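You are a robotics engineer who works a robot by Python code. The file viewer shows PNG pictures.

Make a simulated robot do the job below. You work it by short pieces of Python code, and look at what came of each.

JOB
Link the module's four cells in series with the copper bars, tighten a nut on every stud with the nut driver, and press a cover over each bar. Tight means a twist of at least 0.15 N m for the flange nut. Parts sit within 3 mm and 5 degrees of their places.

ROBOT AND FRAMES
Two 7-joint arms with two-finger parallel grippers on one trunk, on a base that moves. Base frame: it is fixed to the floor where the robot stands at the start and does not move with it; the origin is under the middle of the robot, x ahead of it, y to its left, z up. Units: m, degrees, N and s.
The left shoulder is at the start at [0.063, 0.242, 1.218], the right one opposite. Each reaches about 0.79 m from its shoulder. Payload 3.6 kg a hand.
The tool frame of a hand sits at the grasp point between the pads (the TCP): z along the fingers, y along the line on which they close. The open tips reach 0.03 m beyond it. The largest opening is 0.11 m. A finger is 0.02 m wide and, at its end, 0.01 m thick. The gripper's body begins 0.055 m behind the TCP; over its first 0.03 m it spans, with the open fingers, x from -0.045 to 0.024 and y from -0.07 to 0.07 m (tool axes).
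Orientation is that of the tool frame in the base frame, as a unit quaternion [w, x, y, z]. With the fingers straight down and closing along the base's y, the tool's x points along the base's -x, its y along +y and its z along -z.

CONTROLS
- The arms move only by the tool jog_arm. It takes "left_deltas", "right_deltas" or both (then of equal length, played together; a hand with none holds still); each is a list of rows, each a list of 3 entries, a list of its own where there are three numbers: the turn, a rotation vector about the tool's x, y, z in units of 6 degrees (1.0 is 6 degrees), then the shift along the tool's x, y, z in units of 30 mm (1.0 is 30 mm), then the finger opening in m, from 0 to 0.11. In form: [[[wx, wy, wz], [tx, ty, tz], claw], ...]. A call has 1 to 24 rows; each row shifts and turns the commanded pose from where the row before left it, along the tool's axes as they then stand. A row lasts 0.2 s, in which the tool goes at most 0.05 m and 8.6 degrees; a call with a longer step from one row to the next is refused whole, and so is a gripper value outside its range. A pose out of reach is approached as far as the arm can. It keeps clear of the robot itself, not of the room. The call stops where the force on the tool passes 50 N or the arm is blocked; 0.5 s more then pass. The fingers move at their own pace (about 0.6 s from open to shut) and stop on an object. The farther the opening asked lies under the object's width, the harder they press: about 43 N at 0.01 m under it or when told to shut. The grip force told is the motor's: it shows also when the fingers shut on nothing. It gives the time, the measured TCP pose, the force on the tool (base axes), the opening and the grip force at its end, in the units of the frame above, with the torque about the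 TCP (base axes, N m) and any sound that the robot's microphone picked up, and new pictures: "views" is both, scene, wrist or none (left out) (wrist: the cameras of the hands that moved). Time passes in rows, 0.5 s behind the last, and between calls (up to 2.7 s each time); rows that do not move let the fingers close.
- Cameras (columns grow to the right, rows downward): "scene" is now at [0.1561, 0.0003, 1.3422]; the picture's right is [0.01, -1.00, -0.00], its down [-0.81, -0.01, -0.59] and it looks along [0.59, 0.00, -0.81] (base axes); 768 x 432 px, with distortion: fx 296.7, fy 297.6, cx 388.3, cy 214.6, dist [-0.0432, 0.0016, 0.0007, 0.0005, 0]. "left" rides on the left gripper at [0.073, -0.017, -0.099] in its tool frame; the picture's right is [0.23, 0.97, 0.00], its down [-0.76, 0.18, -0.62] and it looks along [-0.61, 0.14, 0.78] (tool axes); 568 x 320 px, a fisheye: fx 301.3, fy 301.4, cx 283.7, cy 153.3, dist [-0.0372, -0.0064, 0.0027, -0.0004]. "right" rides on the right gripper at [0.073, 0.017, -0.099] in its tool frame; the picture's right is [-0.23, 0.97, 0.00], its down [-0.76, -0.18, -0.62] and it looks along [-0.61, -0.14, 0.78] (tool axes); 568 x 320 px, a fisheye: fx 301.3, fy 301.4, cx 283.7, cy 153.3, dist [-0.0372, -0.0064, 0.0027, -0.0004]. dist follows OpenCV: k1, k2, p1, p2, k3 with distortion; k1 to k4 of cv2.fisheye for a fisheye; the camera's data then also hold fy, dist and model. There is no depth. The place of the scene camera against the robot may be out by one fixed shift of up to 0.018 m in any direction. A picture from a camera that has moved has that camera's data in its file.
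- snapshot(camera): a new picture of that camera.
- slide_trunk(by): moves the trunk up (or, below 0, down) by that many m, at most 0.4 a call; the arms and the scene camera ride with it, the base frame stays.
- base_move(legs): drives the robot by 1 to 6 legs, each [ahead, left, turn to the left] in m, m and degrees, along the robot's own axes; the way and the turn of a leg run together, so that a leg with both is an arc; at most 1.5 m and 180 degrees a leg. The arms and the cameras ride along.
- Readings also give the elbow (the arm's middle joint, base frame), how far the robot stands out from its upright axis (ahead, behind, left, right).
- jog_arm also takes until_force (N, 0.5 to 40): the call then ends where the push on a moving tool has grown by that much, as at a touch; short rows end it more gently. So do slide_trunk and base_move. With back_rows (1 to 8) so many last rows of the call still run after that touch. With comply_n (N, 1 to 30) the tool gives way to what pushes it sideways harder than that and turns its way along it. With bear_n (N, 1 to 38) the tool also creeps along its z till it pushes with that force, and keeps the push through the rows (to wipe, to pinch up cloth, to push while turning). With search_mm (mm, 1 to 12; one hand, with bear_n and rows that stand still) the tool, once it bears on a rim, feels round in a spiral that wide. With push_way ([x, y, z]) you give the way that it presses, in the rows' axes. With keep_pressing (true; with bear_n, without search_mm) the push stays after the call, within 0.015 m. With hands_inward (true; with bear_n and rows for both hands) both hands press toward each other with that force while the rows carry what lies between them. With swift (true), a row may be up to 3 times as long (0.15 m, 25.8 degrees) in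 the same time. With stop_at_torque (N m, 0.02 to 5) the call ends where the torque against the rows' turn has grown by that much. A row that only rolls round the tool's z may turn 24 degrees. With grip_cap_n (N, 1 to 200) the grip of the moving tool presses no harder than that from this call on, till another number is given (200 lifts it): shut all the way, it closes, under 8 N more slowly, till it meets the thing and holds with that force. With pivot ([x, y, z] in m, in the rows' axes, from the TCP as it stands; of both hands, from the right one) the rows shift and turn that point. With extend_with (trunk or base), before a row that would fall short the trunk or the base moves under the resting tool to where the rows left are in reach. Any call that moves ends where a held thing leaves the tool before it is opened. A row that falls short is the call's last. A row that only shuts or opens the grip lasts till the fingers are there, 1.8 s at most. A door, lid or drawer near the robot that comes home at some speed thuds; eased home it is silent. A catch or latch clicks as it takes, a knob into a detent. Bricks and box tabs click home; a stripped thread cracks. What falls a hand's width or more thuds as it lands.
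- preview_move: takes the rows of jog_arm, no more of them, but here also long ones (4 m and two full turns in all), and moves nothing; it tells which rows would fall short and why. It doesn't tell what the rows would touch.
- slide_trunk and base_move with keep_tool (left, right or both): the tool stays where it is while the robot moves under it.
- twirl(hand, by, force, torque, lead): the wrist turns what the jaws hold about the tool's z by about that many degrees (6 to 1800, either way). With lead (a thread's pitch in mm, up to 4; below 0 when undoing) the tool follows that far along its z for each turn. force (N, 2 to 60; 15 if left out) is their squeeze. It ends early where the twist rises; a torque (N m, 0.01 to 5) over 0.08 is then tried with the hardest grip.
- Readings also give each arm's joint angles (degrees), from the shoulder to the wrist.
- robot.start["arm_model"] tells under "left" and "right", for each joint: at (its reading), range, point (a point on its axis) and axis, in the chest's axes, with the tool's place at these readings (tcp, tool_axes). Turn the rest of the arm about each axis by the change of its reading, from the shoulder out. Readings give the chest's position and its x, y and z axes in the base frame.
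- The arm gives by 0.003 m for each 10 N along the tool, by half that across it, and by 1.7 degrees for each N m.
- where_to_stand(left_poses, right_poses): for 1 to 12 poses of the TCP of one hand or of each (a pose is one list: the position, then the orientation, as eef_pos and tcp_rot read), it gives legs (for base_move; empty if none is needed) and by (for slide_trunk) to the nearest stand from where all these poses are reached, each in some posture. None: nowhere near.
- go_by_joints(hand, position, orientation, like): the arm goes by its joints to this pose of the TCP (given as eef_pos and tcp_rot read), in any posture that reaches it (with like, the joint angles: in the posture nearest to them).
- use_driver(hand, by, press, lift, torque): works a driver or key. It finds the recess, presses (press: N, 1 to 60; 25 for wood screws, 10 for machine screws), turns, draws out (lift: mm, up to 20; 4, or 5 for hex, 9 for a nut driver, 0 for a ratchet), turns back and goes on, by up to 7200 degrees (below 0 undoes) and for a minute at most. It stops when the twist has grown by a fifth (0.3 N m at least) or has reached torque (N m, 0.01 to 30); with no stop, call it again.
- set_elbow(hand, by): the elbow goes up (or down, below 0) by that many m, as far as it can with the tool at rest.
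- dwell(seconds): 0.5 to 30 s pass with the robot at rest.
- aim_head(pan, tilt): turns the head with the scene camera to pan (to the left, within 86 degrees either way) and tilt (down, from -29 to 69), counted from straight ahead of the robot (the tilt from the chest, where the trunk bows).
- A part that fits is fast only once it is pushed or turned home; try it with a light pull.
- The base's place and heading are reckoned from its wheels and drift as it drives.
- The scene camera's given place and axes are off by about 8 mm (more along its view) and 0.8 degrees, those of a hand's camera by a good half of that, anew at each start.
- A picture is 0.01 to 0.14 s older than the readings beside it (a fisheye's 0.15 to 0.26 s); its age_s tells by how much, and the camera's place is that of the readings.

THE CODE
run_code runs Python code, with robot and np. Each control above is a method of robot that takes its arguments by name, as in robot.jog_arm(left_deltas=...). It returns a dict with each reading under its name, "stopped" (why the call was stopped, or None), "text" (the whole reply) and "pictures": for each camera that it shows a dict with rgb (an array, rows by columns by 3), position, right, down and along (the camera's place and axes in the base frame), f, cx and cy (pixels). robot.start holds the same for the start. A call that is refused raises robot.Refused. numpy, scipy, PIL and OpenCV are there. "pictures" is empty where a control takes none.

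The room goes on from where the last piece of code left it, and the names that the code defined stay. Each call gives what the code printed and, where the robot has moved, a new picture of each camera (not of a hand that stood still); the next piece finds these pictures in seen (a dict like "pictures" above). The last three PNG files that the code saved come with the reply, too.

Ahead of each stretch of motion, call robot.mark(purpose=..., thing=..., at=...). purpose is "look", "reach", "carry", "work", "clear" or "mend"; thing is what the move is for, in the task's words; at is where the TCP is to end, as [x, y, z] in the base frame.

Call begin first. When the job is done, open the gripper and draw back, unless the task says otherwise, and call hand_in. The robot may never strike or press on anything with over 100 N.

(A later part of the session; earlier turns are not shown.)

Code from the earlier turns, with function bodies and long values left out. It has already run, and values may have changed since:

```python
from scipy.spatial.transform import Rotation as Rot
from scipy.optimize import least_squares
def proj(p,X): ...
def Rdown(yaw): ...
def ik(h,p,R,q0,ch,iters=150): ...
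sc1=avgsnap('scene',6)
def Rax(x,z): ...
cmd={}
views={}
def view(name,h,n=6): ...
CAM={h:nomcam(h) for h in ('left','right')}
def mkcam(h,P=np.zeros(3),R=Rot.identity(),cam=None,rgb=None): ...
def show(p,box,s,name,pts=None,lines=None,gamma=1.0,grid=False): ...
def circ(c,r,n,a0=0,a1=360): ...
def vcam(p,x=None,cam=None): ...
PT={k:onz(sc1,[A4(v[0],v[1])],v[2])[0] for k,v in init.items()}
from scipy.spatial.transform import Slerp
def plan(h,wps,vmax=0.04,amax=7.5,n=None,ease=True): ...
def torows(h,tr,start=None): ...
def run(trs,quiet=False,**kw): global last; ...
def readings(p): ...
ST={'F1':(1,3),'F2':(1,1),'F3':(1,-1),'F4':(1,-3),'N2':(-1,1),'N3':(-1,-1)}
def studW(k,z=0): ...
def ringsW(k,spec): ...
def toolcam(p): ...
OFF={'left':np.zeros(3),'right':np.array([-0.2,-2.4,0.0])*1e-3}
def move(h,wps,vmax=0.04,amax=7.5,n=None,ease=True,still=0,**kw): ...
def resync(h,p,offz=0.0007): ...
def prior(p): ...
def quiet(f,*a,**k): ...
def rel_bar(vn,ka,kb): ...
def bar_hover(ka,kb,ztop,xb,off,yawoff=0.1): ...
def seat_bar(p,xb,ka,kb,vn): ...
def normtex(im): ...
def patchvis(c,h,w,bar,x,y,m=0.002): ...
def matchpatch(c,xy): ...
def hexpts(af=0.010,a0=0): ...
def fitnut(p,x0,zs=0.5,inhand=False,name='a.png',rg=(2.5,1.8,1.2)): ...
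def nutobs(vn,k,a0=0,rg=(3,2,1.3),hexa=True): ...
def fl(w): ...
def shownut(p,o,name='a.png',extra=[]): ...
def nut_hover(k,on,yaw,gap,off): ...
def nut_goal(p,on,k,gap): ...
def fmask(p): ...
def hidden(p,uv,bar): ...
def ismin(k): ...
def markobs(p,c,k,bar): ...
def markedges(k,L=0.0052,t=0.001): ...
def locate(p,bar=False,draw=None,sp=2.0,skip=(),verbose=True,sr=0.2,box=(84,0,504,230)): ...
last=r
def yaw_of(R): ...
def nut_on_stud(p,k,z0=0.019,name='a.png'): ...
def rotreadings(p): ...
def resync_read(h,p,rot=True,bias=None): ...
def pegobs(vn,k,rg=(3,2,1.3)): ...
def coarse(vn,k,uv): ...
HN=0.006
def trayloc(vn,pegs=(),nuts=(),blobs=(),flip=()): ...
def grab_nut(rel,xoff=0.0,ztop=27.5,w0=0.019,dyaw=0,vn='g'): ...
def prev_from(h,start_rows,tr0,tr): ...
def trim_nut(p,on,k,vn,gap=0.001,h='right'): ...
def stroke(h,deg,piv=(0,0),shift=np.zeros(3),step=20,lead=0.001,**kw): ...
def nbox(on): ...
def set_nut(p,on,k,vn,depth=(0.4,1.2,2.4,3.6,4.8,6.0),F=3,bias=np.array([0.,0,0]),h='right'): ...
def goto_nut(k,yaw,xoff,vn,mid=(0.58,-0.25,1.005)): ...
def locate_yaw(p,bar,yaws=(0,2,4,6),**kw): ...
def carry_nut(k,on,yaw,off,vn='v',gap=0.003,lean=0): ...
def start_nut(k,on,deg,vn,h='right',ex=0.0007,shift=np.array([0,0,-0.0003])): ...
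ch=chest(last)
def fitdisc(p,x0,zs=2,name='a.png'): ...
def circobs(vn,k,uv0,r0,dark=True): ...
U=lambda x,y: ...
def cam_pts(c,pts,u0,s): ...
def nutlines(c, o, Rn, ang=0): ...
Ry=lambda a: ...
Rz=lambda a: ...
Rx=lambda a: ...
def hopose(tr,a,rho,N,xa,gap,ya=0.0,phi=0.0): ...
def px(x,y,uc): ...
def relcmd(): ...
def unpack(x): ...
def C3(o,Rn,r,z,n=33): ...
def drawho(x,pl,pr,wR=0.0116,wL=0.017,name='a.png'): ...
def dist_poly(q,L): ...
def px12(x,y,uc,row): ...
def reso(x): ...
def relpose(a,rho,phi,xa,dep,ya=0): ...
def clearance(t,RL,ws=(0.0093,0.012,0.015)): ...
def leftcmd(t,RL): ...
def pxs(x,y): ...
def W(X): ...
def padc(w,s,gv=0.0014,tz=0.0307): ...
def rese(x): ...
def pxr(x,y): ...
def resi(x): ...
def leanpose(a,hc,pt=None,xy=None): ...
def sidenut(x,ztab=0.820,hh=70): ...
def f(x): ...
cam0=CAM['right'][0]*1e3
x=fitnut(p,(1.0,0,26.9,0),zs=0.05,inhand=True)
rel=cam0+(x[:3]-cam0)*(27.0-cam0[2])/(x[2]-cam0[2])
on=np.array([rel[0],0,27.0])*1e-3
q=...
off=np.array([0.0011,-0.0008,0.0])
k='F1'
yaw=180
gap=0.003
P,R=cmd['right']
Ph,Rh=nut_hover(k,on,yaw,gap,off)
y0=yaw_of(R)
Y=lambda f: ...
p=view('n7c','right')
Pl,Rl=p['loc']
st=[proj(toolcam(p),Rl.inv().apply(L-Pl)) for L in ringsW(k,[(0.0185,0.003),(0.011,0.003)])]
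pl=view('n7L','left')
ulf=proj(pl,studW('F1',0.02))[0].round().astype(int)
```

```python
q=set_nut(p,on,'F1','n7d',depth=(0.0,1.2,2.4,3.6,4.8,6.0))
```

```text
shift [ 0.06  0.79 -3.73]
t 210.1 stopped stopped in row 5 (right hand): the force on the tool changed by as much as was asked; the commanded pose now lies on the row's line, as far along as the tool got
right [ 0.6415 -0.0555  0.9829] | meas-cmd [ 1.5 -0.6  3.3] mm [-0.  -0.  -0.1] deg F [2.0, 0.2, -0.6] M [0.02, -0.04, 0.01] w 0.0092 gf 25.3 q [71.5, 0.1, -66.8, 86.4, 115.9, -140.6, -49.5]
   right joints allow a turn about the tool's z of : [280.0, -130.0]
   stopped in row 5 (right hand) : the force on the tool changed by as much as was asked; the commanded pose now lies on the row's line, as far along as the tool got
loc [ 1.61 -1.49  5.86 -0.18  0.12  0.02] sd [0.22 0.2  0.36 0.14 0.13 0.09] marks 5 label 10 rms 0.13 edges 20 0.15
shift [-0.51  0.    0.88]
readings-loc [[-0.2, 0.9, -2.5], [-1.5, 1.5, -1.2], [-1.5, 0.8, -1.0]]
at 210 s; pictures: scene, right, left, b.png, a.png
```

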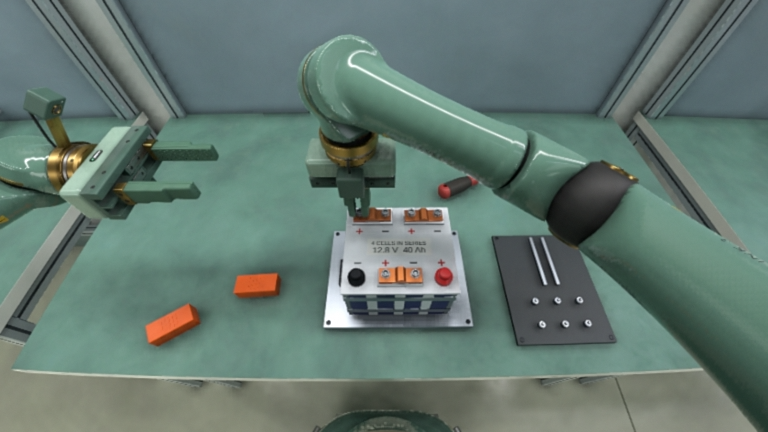

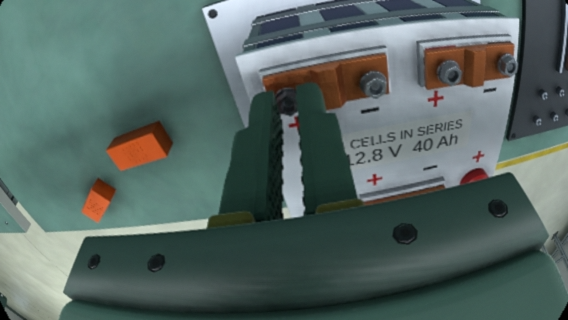

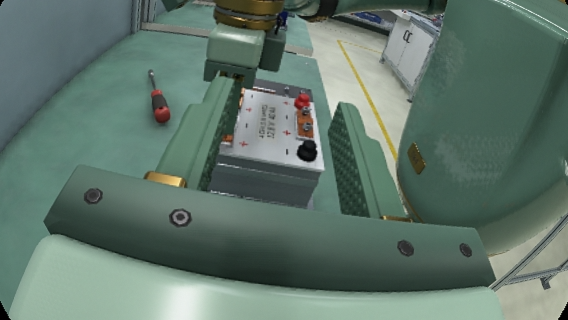

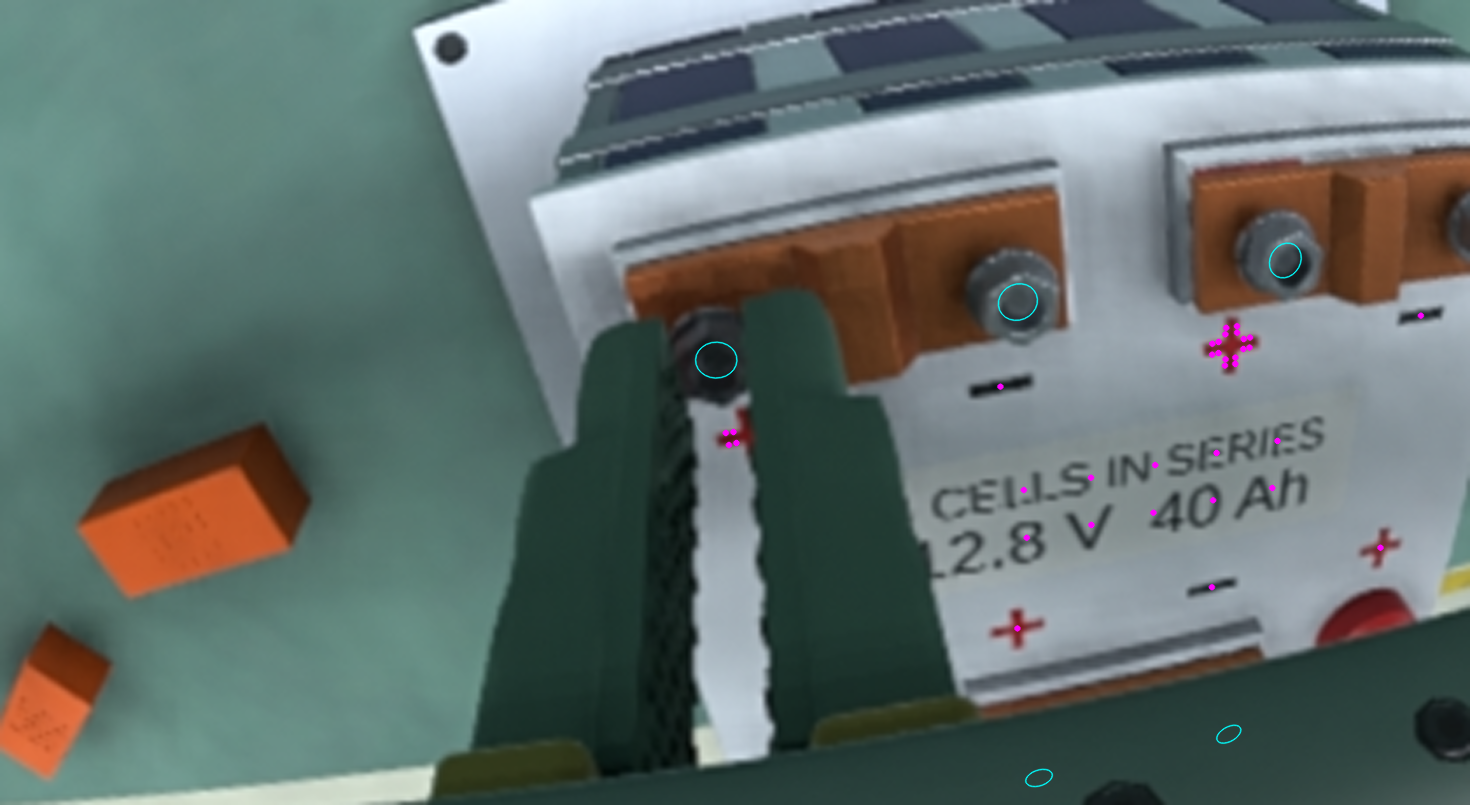

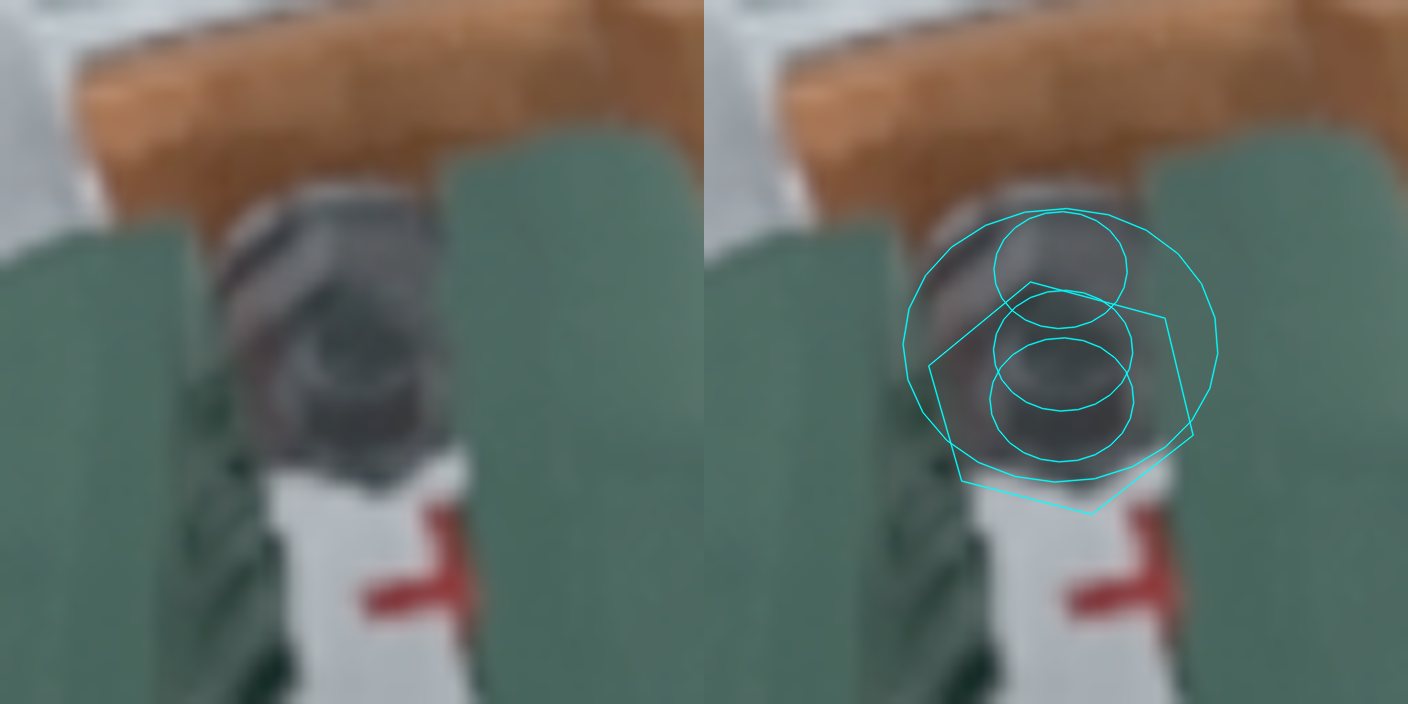

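```python
on=np.array([0.0011,0,0.028])
p=start_nut('F1',on,220,'n7e',ex=0.0006,shift=np.array([0.0002,0,-0.0008]))
print('readings-loc',((readings(p)-p['loc'][0])*1e3).round(1).tolist(),p['loc'][0])
```

```text
t 212.8 stopped None
right [ 0.643  -0.0571  0.9826] | meas-cmd [-0.2 -1.1 -0.7] mm [-0.1  0.7 -0.5] deg F [-2.6, 1.2, 2.6] M [0.06, 0.05, 0.03] w 0.0092 gf 25.3 q [98.0, 3.4, -99.5, 85.2, 122.1, -97.1, 151.4]
   right joints allow a turn about the tool's z of : [60.0, -350.0]
yaw lag 2 loc [-0.76 -0.76  1.09  0.09  0.27  4.54] sd [0.19 0.13 0.41 0.14 0.17 0.06] marks 7 label 12 rms 0.16 edges 0 

shift [ 0.62 -0.39  2.89]
readings-loc [[0.5, -0.4, -1.8], [-0.5, 0.9, -1.8], [0.1, -0.5, -1.1]] [ 0.6425 -0.0567  0.9844]
at 213 s; pictures: scene, right, a.png
```

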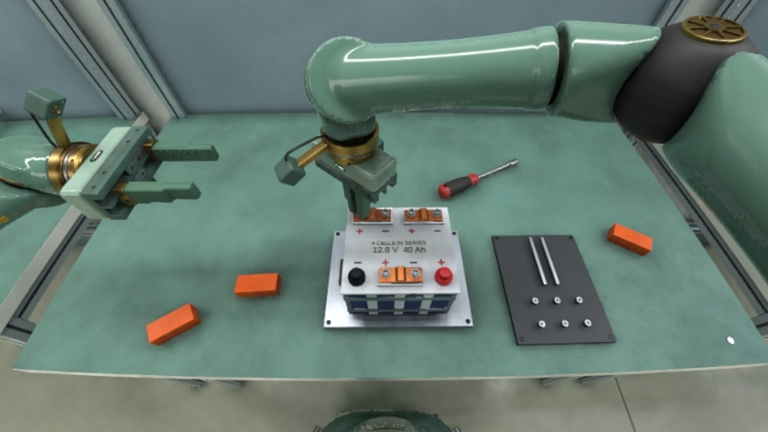

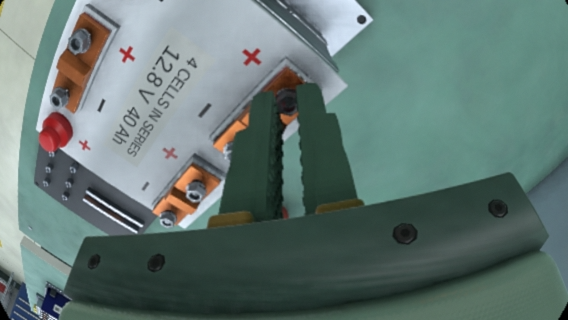

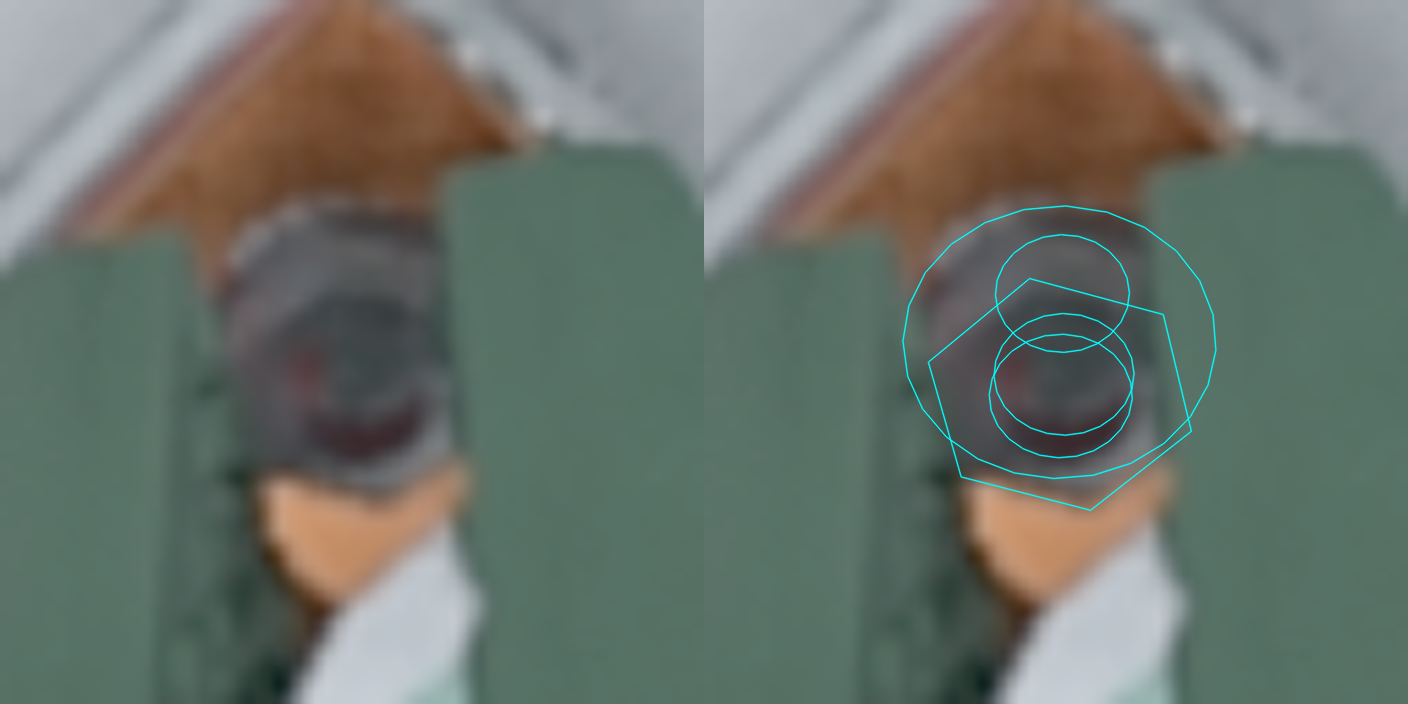

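```python
ps=view('dS','scene',12);pl=view('dL','left',12)
show(ps,(430,148,530,208),13,'a.png',gamma=0.8);show(pl,(135,60,185,132),16,'b.png',gamma=0.8)
print(ps['position'],sc1['position'],vcam(views['s1'])['position'],views['s1']['position'])
```

```text
[ 0.3544 -0.1011  1.3412] [ 0.3549 -0.1023  1.3421] [ 0.3616 -0.1015  1.338 ] [ 0.3547 -0.1018  1.342 ]
at 213 s; pictures: a.png, b.png
```

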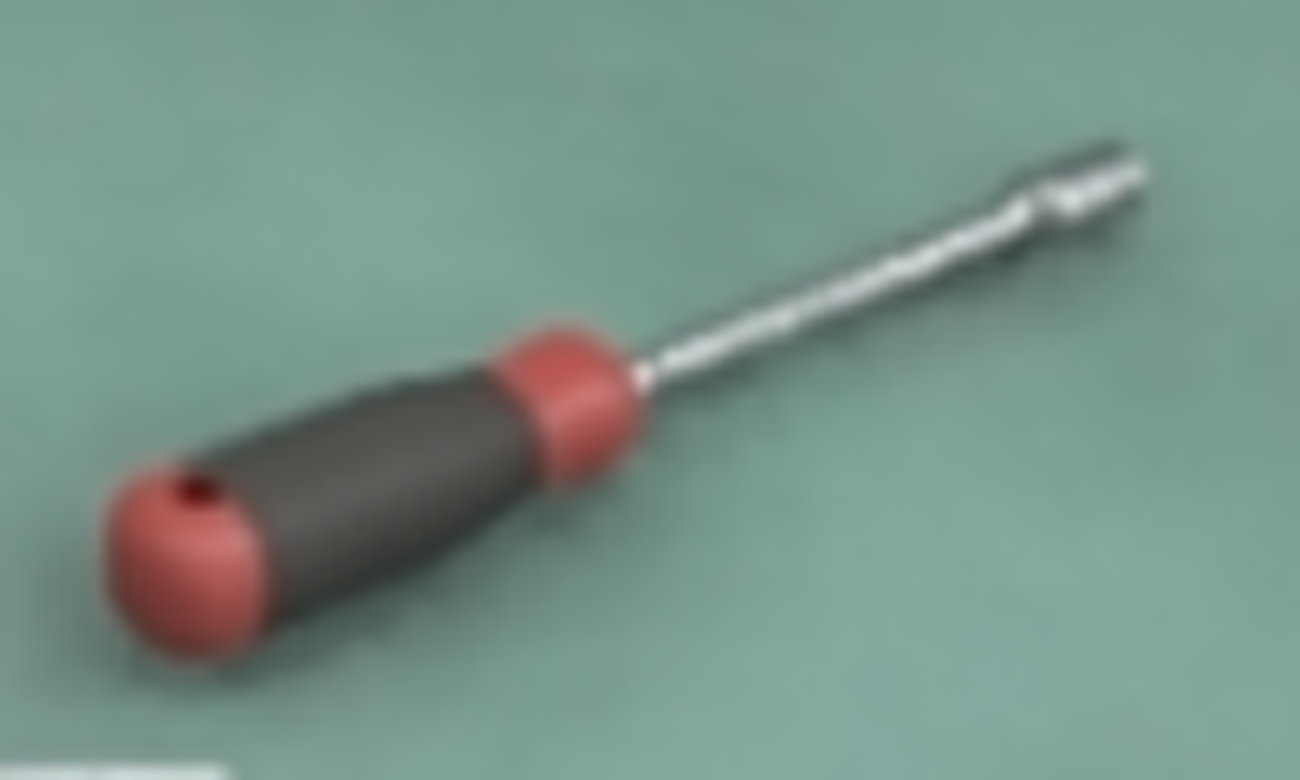

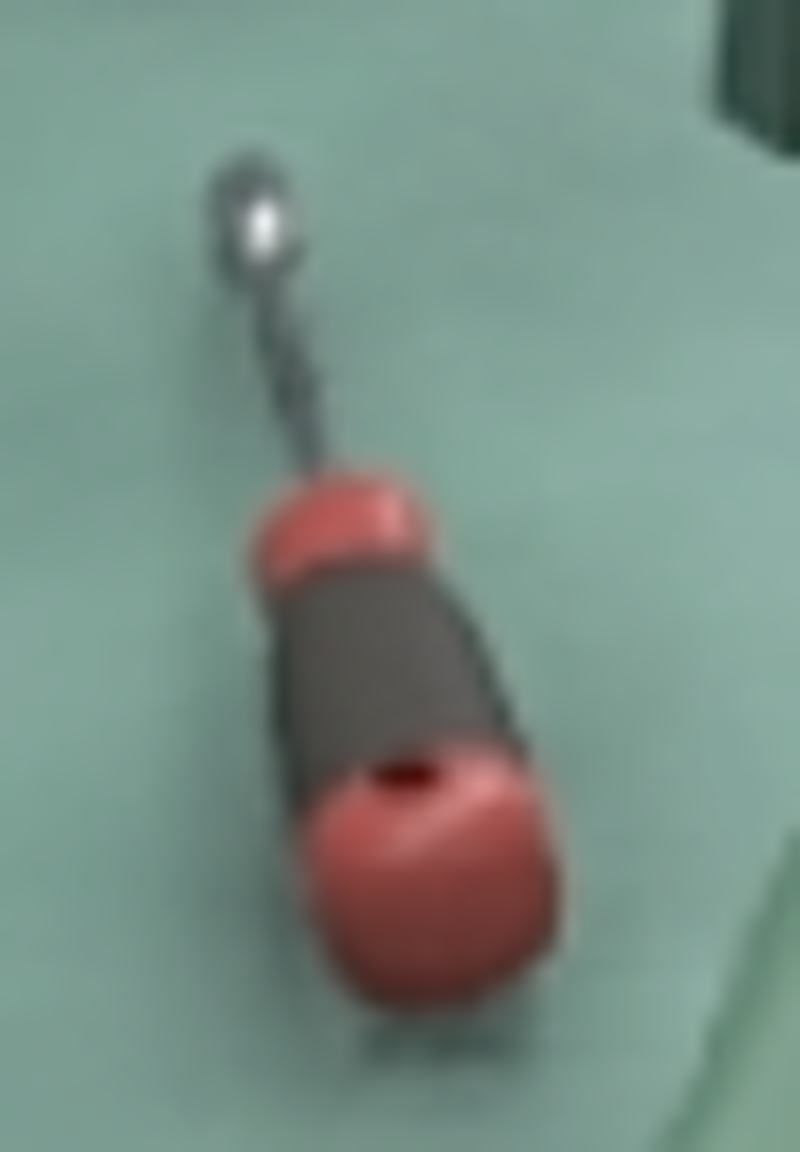

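```python
def scam(p):
    d=dict(vcam(views['s1']));d['rgb']=p['rgb'];d.pop('_sp',None);return d
cS=scam(ps)
print('check marks',[(k,(proj(cS,PT[k])[0]).round(1).tolist()) for k in ('mF4','mN1')])
cL=mkcam('left',cmd['left'][0]+OFF['left'],cmd['left'][1],rgb=pl['rgb'])
Z=lambda x,y,x0,y0,s:np.array([(x+.5)/s-.5+x0,(y+.5)/s-.5+y0])
def tri2(cs,us):
    s=least_squares(lambda X:np.concatenate([proj(c,X*1e-3)[0]-v for c,v in zip(cs,us)]),[800,-250,840]);return s.x*1e-3,s.fun
DP={}
for k,a,b in [('cap',(190,562),(432,885)),('hole',(203,490),(405,775)),('collar',(567,405),(340,535)),('socket',(1085,185),(255,222))]:
    DP[k],e=tri2([cS,cL],[Z(*a,430,148,13),Z(*b,135,60,16)]);print(k,DP[k],e.round(2))
d=DP['socket']-DP['cap'];print(np.linalg.norm(d),np.degrees(np.arctan2(d[1],d[0])),np.linalg.norm(DP['collar']-DP['cap']))
print('diam cap',250/16/301*np.linalg.norm(DP['cap']-cL['position']),'collar',185/16/301*np.linalg.norm(DP['collar']-cL['position']))
show(cS,(330,190,480,330),7,'a.png',np.vstack([proj(cS,PT[k]) for k in PT if k[0]=='m' or k[0]=='p']))
show(cL,(200,70,340,200),7,'b.png',np.vstack([proj(cL,PT[k]) for k in PT if k[0]=='m' or k[0]=='p']))
```

```text
check marks [('mF4', [436.7, 230.6]), ('mN1', [357.0, 262.7])]
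cap [ 0.7872 -0.2288  0.8362] [ 0.16 -0.77  0.46  0.55]
hole [ 0.7907 -0.2291  0.8509] [ 0.17 -0.86  0.51  0.62]
collar [ 0.8254 -0.2999  0.8383] [ 0.32 -1.95  1.22  1.53]
socket [ 0.8868 -0.4107  0.8288] [ 0.07 -0.57  0.38  0.5 ]
0.20754474580364624 -61.29861253613379 0.08072297083296237
diam cap 0.030999089613816286 collar 0.02552712629083847
at 213 s; pictures: a.png, b.png
```

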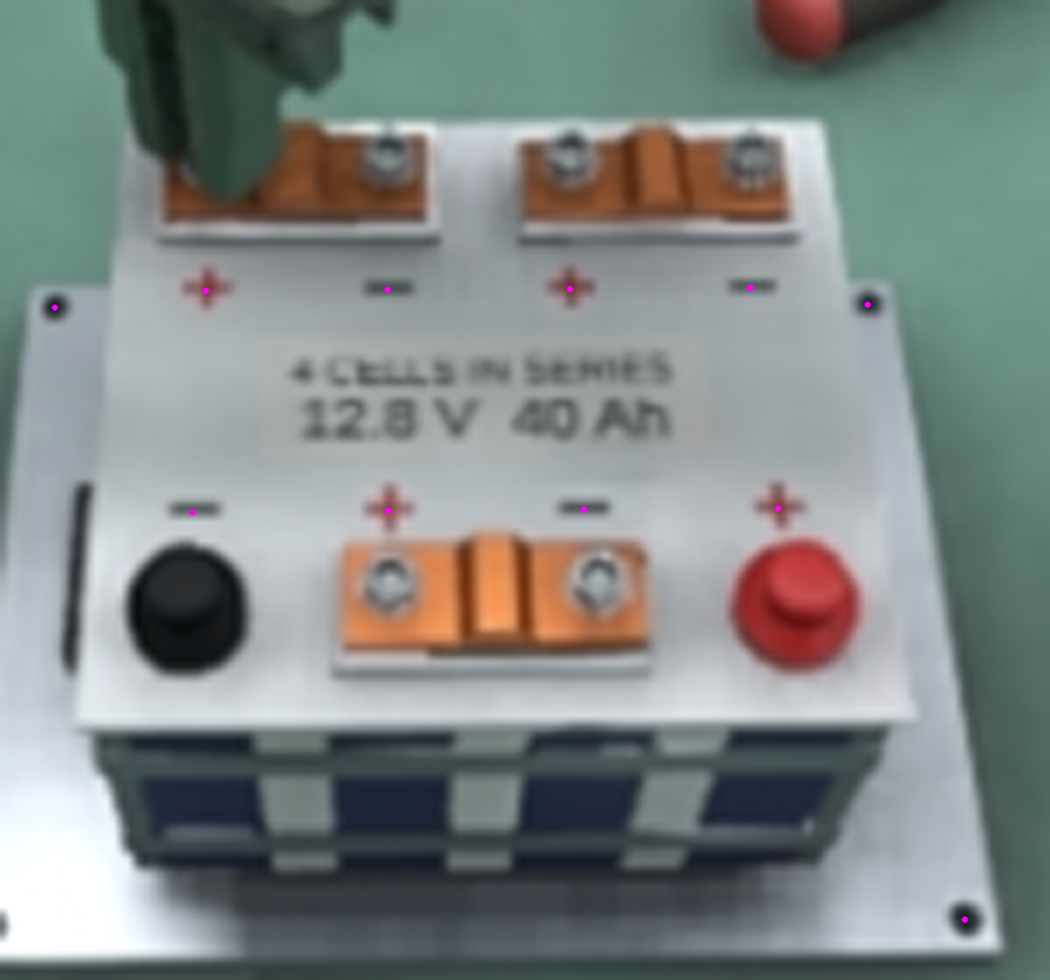

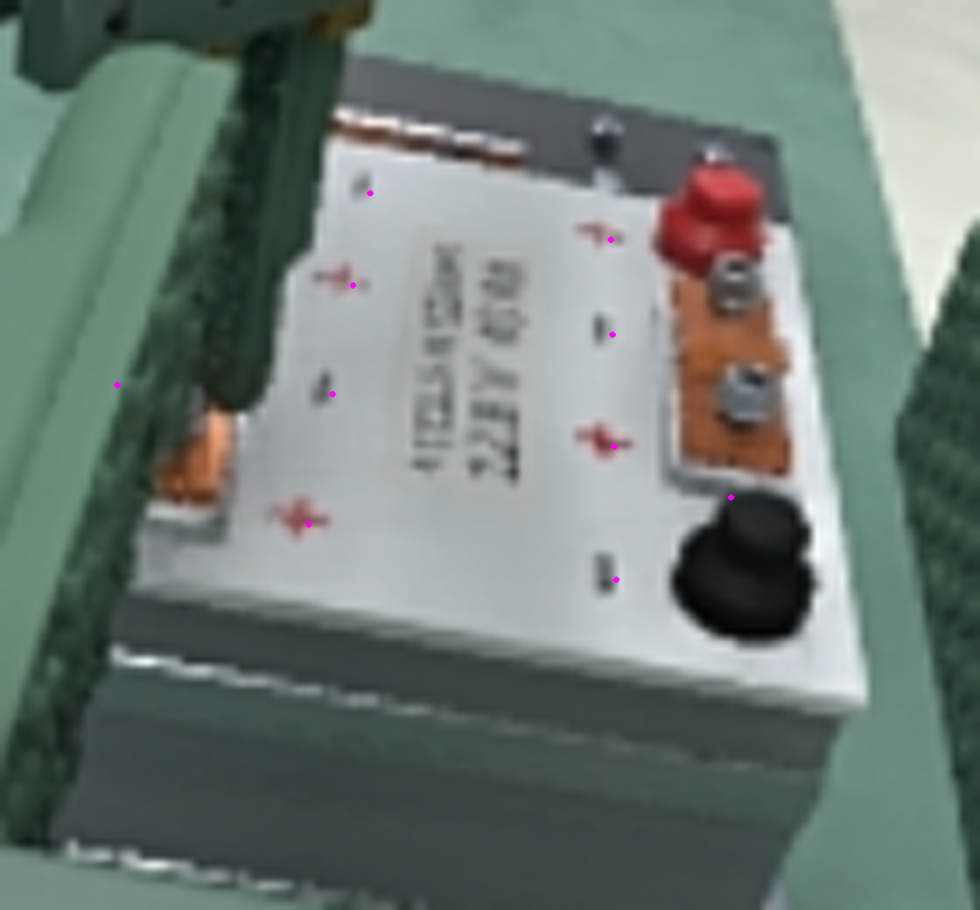

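```python
DH=-61.3;dd=np.array([np.cos(np.radians(DH)),np.sin(np.radians(DH)),0]);CAP0=np.array([0.787,-0.229,0.8355])
GP=CAP0+0.072*dd;GP[2]=0.8335
Rp=Rdown(DH);Pg=GP-Rp.apply([-0.0006,0,0.0205]);Hh=Pg+[0,0,0.05];print(Pg)
P,R=cmd['right']
t1=[(P,R,0.019)]+plan('right',[(P+[0,0,0.025],R,0.019),(np.array([0.72,-0.16,1.0]),Rdown(-48),0.04),(Hh+[-0.012,0.015,0.04],Rdown(-58),0.055),(Hh,Rp,0.055)],vmax=0.045)
t1=[(a,b,max(w,0.019)) for a,b,w in t1]
print(len(t1),robot.preview_move(right_deltas=torows('right',t1+[(Hh-[0,0,0.025],Rp,0.055),(Pg,Rp,0.055)]))['text'])
q=last['right_joint angles']
for a,b,w in t1[::3]+[(Pg,Rp,0)]: q,e,el=ik('right',a,b,q,ch);print(q.round(),round(e,4))
HX=np.array([0.61,-0.16]);RhR2=Rax([0,0,1],[0,1,0]);PhR2=np.r_[HX,1.138]-RhR2.apply([0,0,0.0205])
sl=Slerp([0,1],Rot.concatenate([Rp,RhR2]))
for f_ in (0.2,0.4,0.6,0.8,1): q,e,el=ik('right',Pg+(PhR2-Pg)*f_+[0,0,0.06*np.sin(np.pi*f_)],sl(f_),q,ch);print(f_,q.round(),round(e,4),el.round(2))
ql=last['left_joint angles'];sl=Slerp([0,1],Rot.concatenate([cmd['left'][1],Rdown(90)]));PL1=np.r_[HX,1.27]
for f_ in (0.25,0.5,0.75,1): ql,e,el=ik('left',cmd['left'][0]+(PL1-cmd['left'][0])*f_,sl(f_),ql,ch);print('L',f_,ql.round(),round(e,4),el.round(2))
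for k in ST:
    q2,e,el=ik('left',studW(k,0.021+0.207),Rdown(90),ql,ch);print(k,q2.round(),round(e,4),el.round(2))
```

```text
[ 0.8213 -0.2916  0.854 ]
12 every row is in reach
[  97.    3. -100.   85.  121.  -97.  151.] 0.0001
[100.  10. -99.  85. 124. -99. 149.] 0.0
[ 96.  19. -97.  74. 122. -99. 137.] 0.0
[ 90.  19. -95.  54. 118. -96. 122.] 0.0
[ 80.  11. -94.  33. 112. -86. 110.] 0.0
0.2 [ 85.  29. -88.  64. 127. -91. 125.] 0.0 [ 0.54 -0.47  1.17]
0.4 [ 86.  39. -81.  80. 139. -87. 131.] 0.0 [ 0.52 -0.52  1.18]
0.6 [ 82.  47. -74.  93. 148. -77. 132.] 0.0 [ 0.49 -0.55  1.17]
0.8 [ 72.  53. -66. 105. 154. -60. 127.] 0.0 [ 0.45 -0.58  1.15]
1 [ 57.  55. -58. 118. 160. -42. 115.] 0.0 [ 0.42 -0.59  1.11]
L 0.25 [ 56.  67. -44. 118. -67.  67. -74.] 0.0 [0.38 0.42 1.15]
L 0.5 [ 86.  49. -58. 118. -94.  85. -45.] 0.0 [0.48 0.36 1.19]
L 0.75 [ 109.   26.  -72.  103. -103.  106.  -41.] 0.0 [0.54 0.25 1.29]
L 1 [ 129.   -1.  -87.   72. -104.  126.  -58.] 0.0 [0.52 0.11 1.39]
F1 [ 116.   19.  -91.   95. -109.  115.  -52.] 0.0 [0.55 0.22 1.32]
F2 [ 116.   12.  -90.   89. -109.  115.  -51.] 0.0001 [0.55 0.18 1.32]
F3 [ 116.    4.  -90.   82. -109.  115.  -50.] 0.0 [0.56 0.13 1.32]
F4 [ 116.   -4.  -91.   73. -109.  115.  -51.] 0.0 [0.55 0.09 1.32]
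N2 [ 115.   14.  -83.  111. -108.  116.  -30.] 0.0 [0.55 0.19 1.32]
N3 [ 115.    7.  -83.  104. -108.  115.  -29.] 0.0 [0.56 0.15 1.32]
at 213 s; pictures: scene
```

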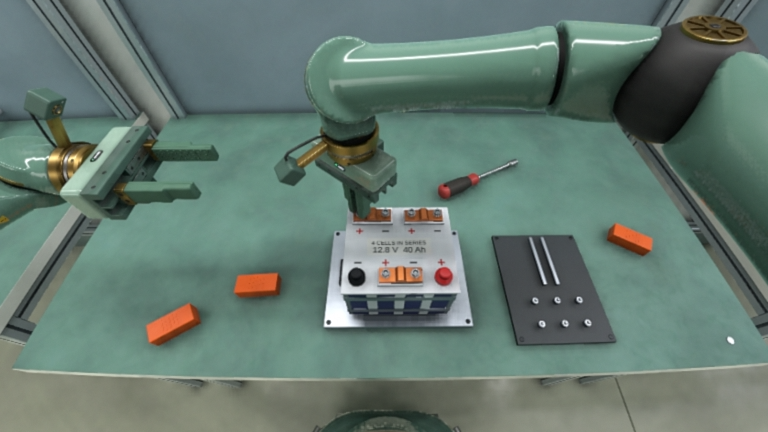

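```python
robot.mark(purpose="clear",thing="flange nut",at=list(P+[0,0,0.025]))
run({'right':t1[:1]},quiet=True)
robot.mark(purpose="reach",thing="nut driver",at=list(Pg))
r=run({'right':t1[1:]+[t1[-1]]*1})
pr=view('dR1','right',8);ps=view('dS1','scene',8)
print(readings(pr)-cmd['right'][0])
cW=mkcam('right',readings(pr).mean(0),cmd['right'][1],rgb=pr['rgb'])
ax=lambda c0,d,ss:[proj(cW,c0+np.outer(np.linspace(*ss,12),d))]
nrm=np.cross([0,0,1],dd)
Ls=[proj(cW,CAP0+np.outer(np.linspace(-0.012,0.2,30),dd)+k_*nrm) for k_ in (-0.0155,0,0.0155)]+[proj(cW,np.array([CAP0+s_*dd-0.02*nrm,CAP0+s_*dd+0.02*nrm])) for s_ in (0,0.072,0.081)]
show(cW,(170,0,400,230),5,'a.png',None,Ls,gamma=0.8)
show(ps,(340,195,460,295),9,'b.png')
```

```text
t 216.1 stopped None
right [ 0.8214 -0.2936  0.9015] | meas-cmd [ 0.1 -2.  -2.5] mm [0.1 0.4 0.2] deg F [-0.2, 0.1, 0.0] M [0.02, -0.01, 0.01] w 0.0549 gf 0.0 q [86.0, 16.4, -94.3, 44.9, 115.6, -92.7, 117.9]
   right joints allow a turn about the tool's z of : [60.0, -290.0]
[[ 0.0001 -0.002  -0.0025]
 [ 0.     -0.0007 -0.0028]
 [ 0.0002 -0.0011 -0.0015]]
at 216 s; pictures: scene, right, left, a.png, b.png
```

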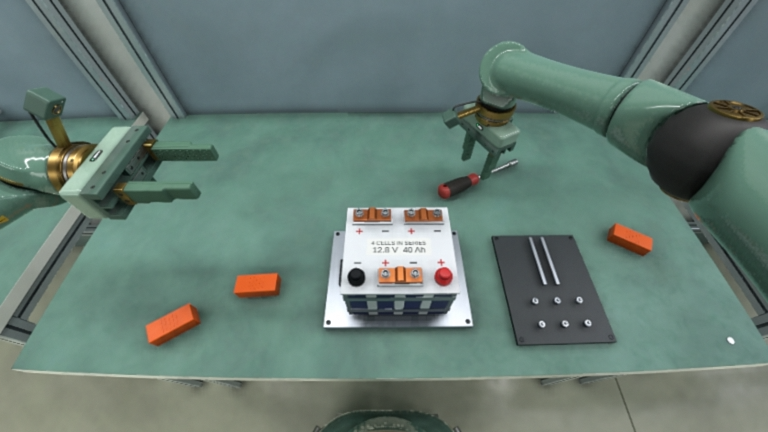

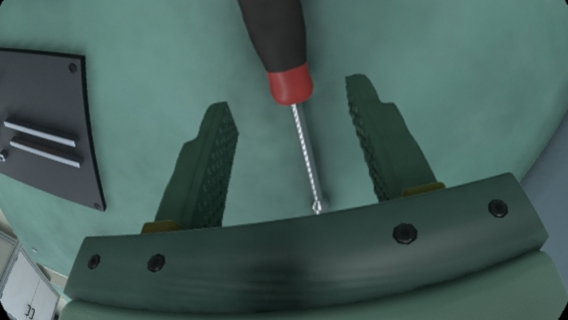

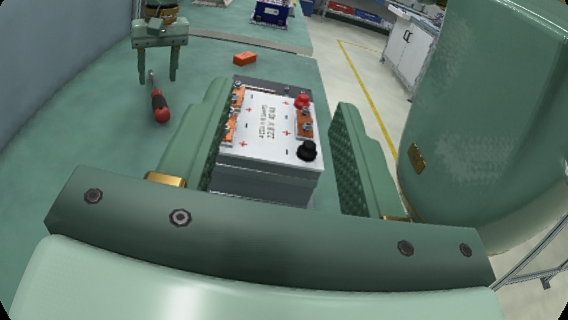

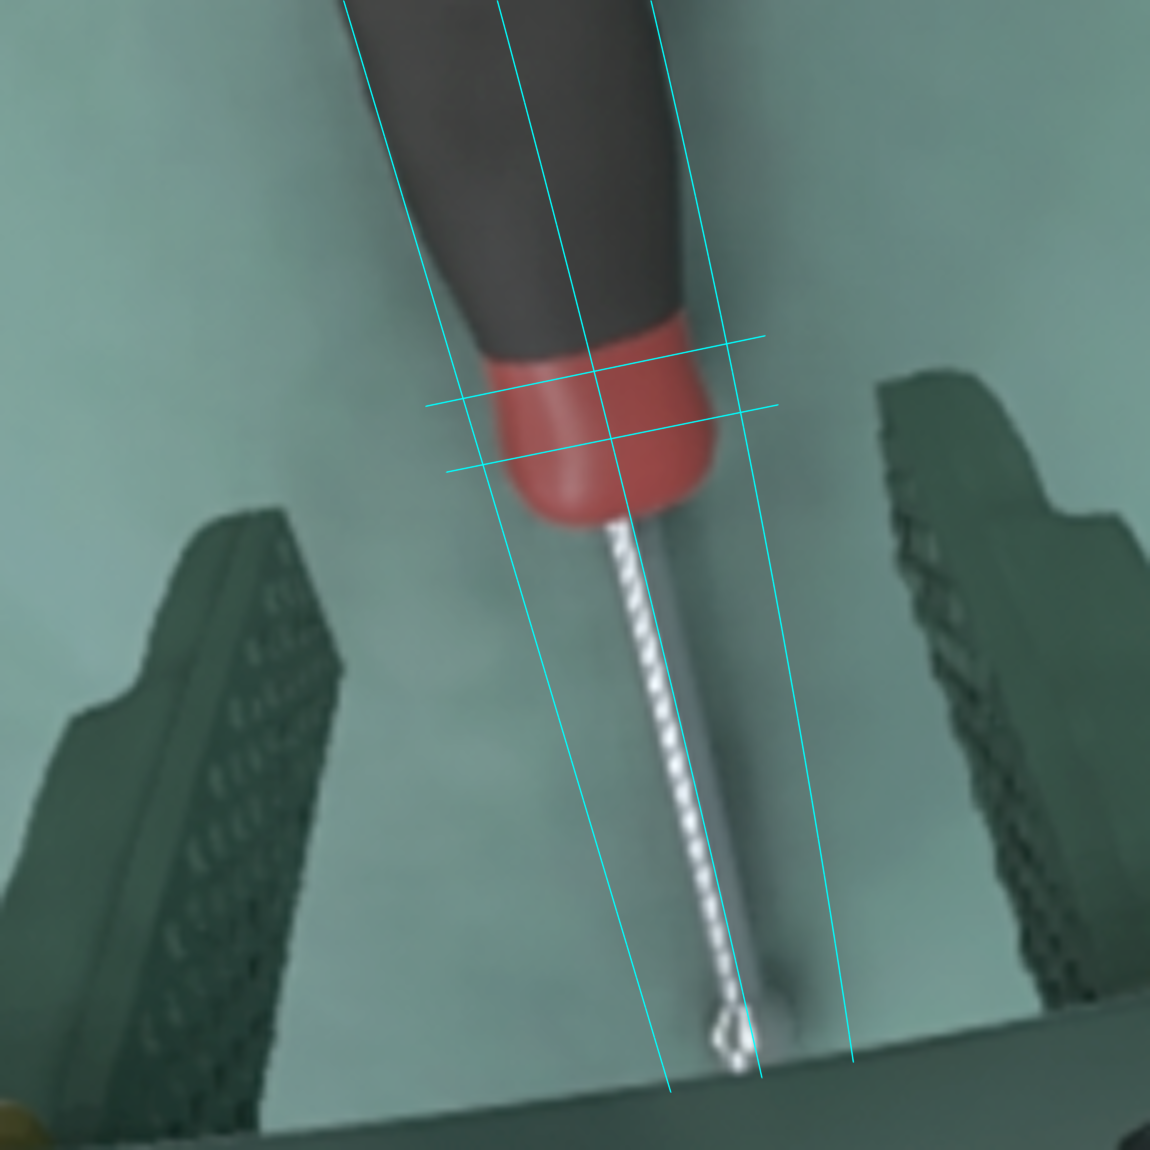

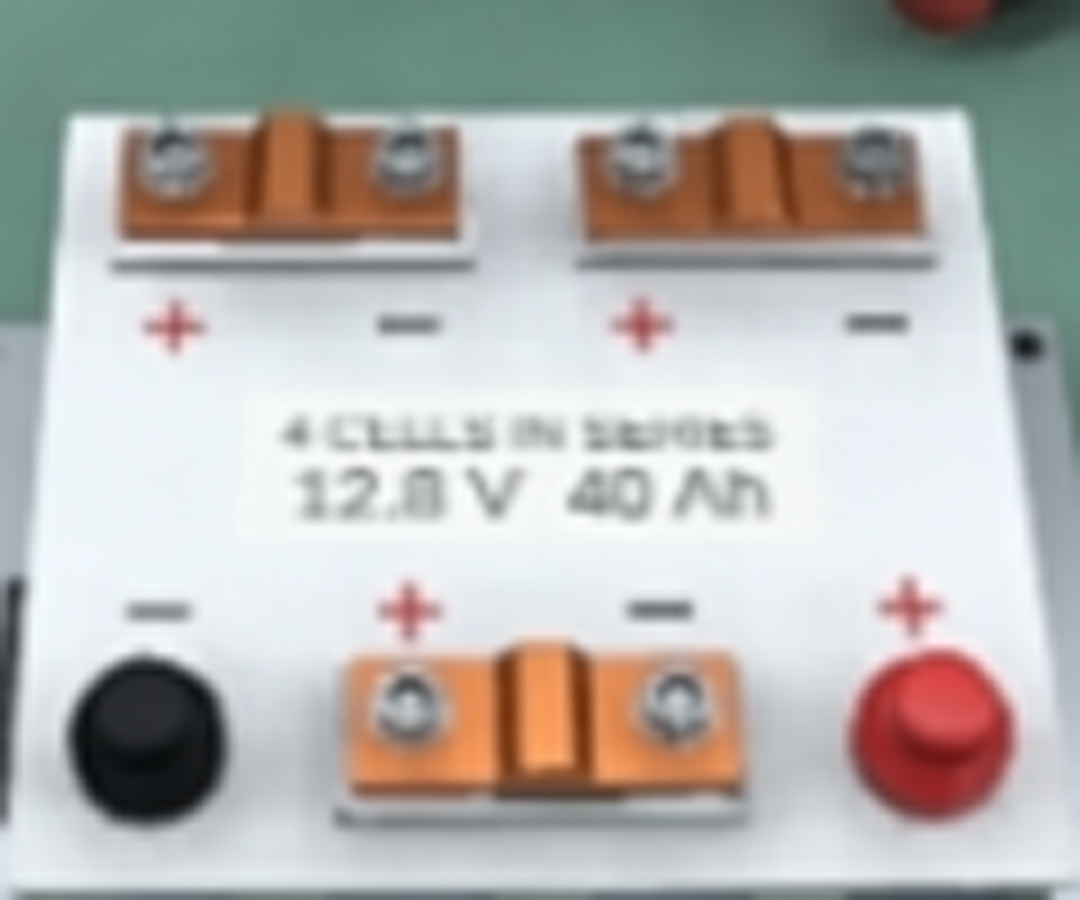

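```python
resync_read('right',pr,rot=False,bias=np.zeros(3))
GP=CAP0+0.0725*dd-0.0003*nrm;GP[2]=0.8335
Pg=GP-Rp.apply([-0.0006,0,0.0205])
t=plan('right',[(Pg,Rp,0.044)],n=3)
r=run({'right':t+[(Pg,Rp,0.044),(Pg,Rp,0.005),(Pg,Rp,0.005)]})
pr=view('dR2','right',6);print(readings(pr)-cmd['right'][0])
show(pr,(170,0,400,230),5,'a.png',gamma=0.8)
```

```text
resync [ 0.1 -1.3 -2.3] [0. 0. 0.]
t 217.9 stopped None
right [ 0.8207 -0.2933  0.8553] | meas-cmd [-0.6 -1.1  1.3] mm [0.  0.5 0.1] deg F [-0.4, -0.9, -0.1] M [-0.04, -0.01, -0.06] w 0.0264 gf 42.7 q [80.9, 12.3, -93.6, 36.2, 112.0, -87.6, 111.6]
   left_mean force : [-0.1, 0.16, -0.02]
   right_mean force : [-0.2, -0.25, -0.24]
   right joints allow a turn about the tool's z of : [60.0, -280.0]
[[-0.0006 -0.0011  0.0013]
 [-0.0002  0.0022 -0.    ]
 [-0.0008 -0.0002  0.0005]]
at 218 s; pictures: scene, right, a.png
```

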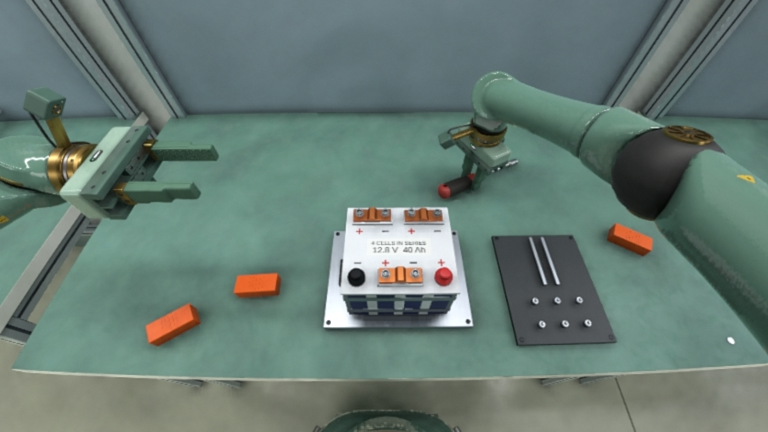

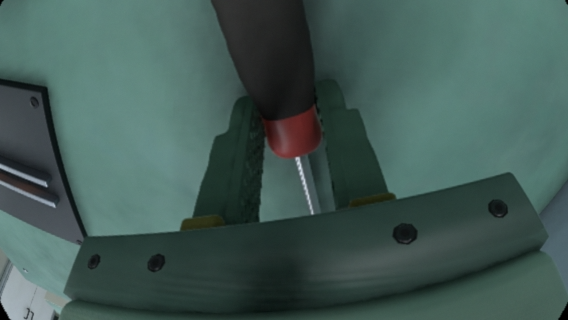

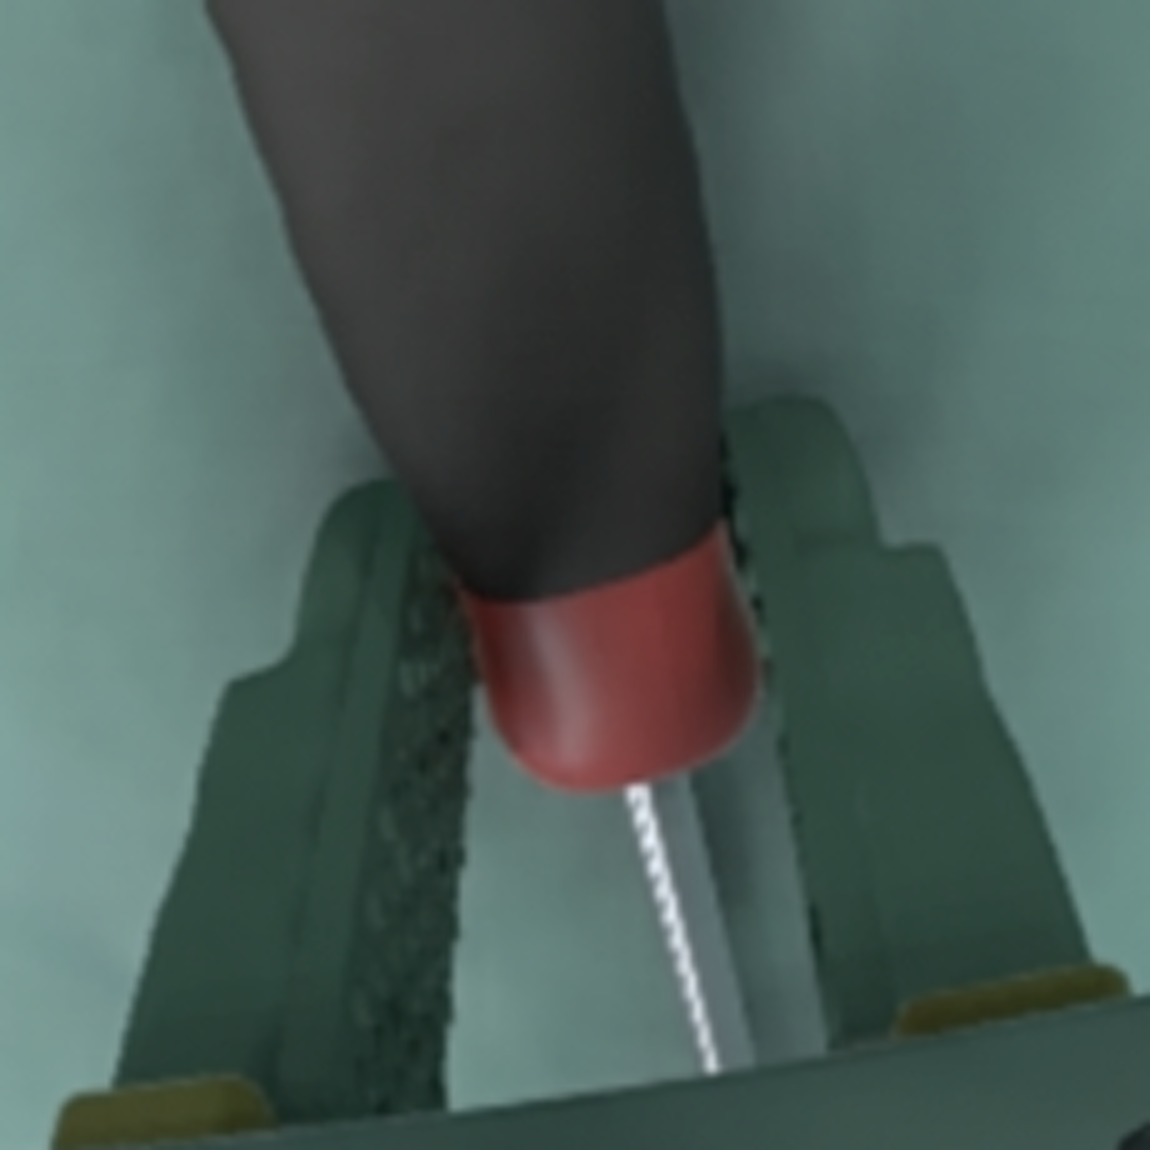

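```python
Pg_ret,Rp_ret=cmd['right'];views['dR2']['ret']=True
TIPR=np.array([-0.150,0,0.026]);ENDR=np.array([0.085,0,0.017]);AXR=np.array([-0.0006,0,0.0202])
RhR2=Rdown(-90)*Ry(87.8);PhR2=np.r_[HX,1.138]-RhR2.apply(AXR)
sl=Slerp([0,1],Rot.concatenate([Rp,RhR2]))
tR=plan('right',[(Pg+[-0.003,0,0.035],Rp),(np.array([0.76,-0.285,1.0]),sl(0.3)),(np.array([0.665,-0.235,1.115]),sl(0.72)),(PhR2,RhR2)],vmax=0.04,amax=7.5)
PL1=np.r_[HX,1.283];RL1=Rdown(90);sll=Slerp([0,1],Rot.concatenate([cmd['left'][1],RL1]))
tL=plan('left',[(np.array([0.60,0.05,1.23]),sll(0.55),0.05),(PL1,RL1,0.05)],n=len(tR))
print(len(tR),len(tL))
for (a,A,_),(b,B,_) in zip(tR,tL):
    tip=a+A.apply(TIPR);end=a+A.apply(ENDR);lt=b+B.apply([0,0,0.03]);rc=a+A.apply([0.085,0.017,-0.11])
    print(tip.round(3),end.round(3),lt.round(3),round(np.linalg.norm(lt-end),3),round(np.linalg.norm(lt-rc),3))
print(robot.preview_move(left_deltas=torows('left',tL),right_deltas=torows('right',tR))['text'])
```

```text
15 15
[ 0.892 -0.424  0.851] [ 0.779 -0.218  0.86 ] [0.6   0.109 1.102] 0.444 0.39
[ 0.882 -0.422  0.873] [ 0.773 -0.215  0.901] [0.6   0.105 1.122] 0.426 0.386
[ 0.862 -0.418  0.887] [ 0.762 -0.212  0.942] [0.6   0.097 1.14 ] 0.401 0.382
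[ 0.838 -0.41   0.899] [ 0.746 -0.21   0.98 ] [0.6   0.087 1.156] 0.375 0.374
[ 0.814 -0.4    0.909] [ 0.731 -0.207  1.016] [0.6   0.074 1.172] 0.347 0.367
[ 0.791 -0.386  0.92 ] [ 0.717 -0.205  1.051] [0.6   0.06  1.185] 0.32 0.358
[ 0.767 -0.368  0.933] [ 0.703 -0.201  1.086] [0.6   0.045 1.197] 0.289 0.347
[ 0.743 -0.345  0.946] [ 0.688 -0.196  1.119] [0.6   0.03  1.208] 0.258 0.334
[ 0.718 -0.32   0.957] [ 0.674 -0.191  1.149] [0.6   0.011 1.217] 0.225 0.316
[ 0.695 -0.293  0.966] [ 0.66  -0.185  1.173] [ 0.601 -0.014  1.226] 0.189 0.291
[ 0.673 -0.264  0.972] [ 0.647 -0.181  1.19 ] [ 0.603 -0.044  1.234] 0.15 0.261
[ 0.652 -0.233  0.978] [ 0.635 -0.175  1.205] [ 0.605 -0.078  1.241] 0.108 0.224
[ 0.632 -0.2    0.983] [ 0.623 -0.169  1.216] [ 0.607 -0.115  1.247] 0.064 0.182
[ 0.616 -0.172  0.987] [ 0.614 -0.163  1.222] [ 0.609 -0.146  1.251] 0.034 0.146
[ 0.61  -0.16   0.988] [ 0.61  -0.16   1.224] [ 0.61  -0.16   1.253] 0.029 0.13
every row is in reach
at 218 s; pictures: scene
```

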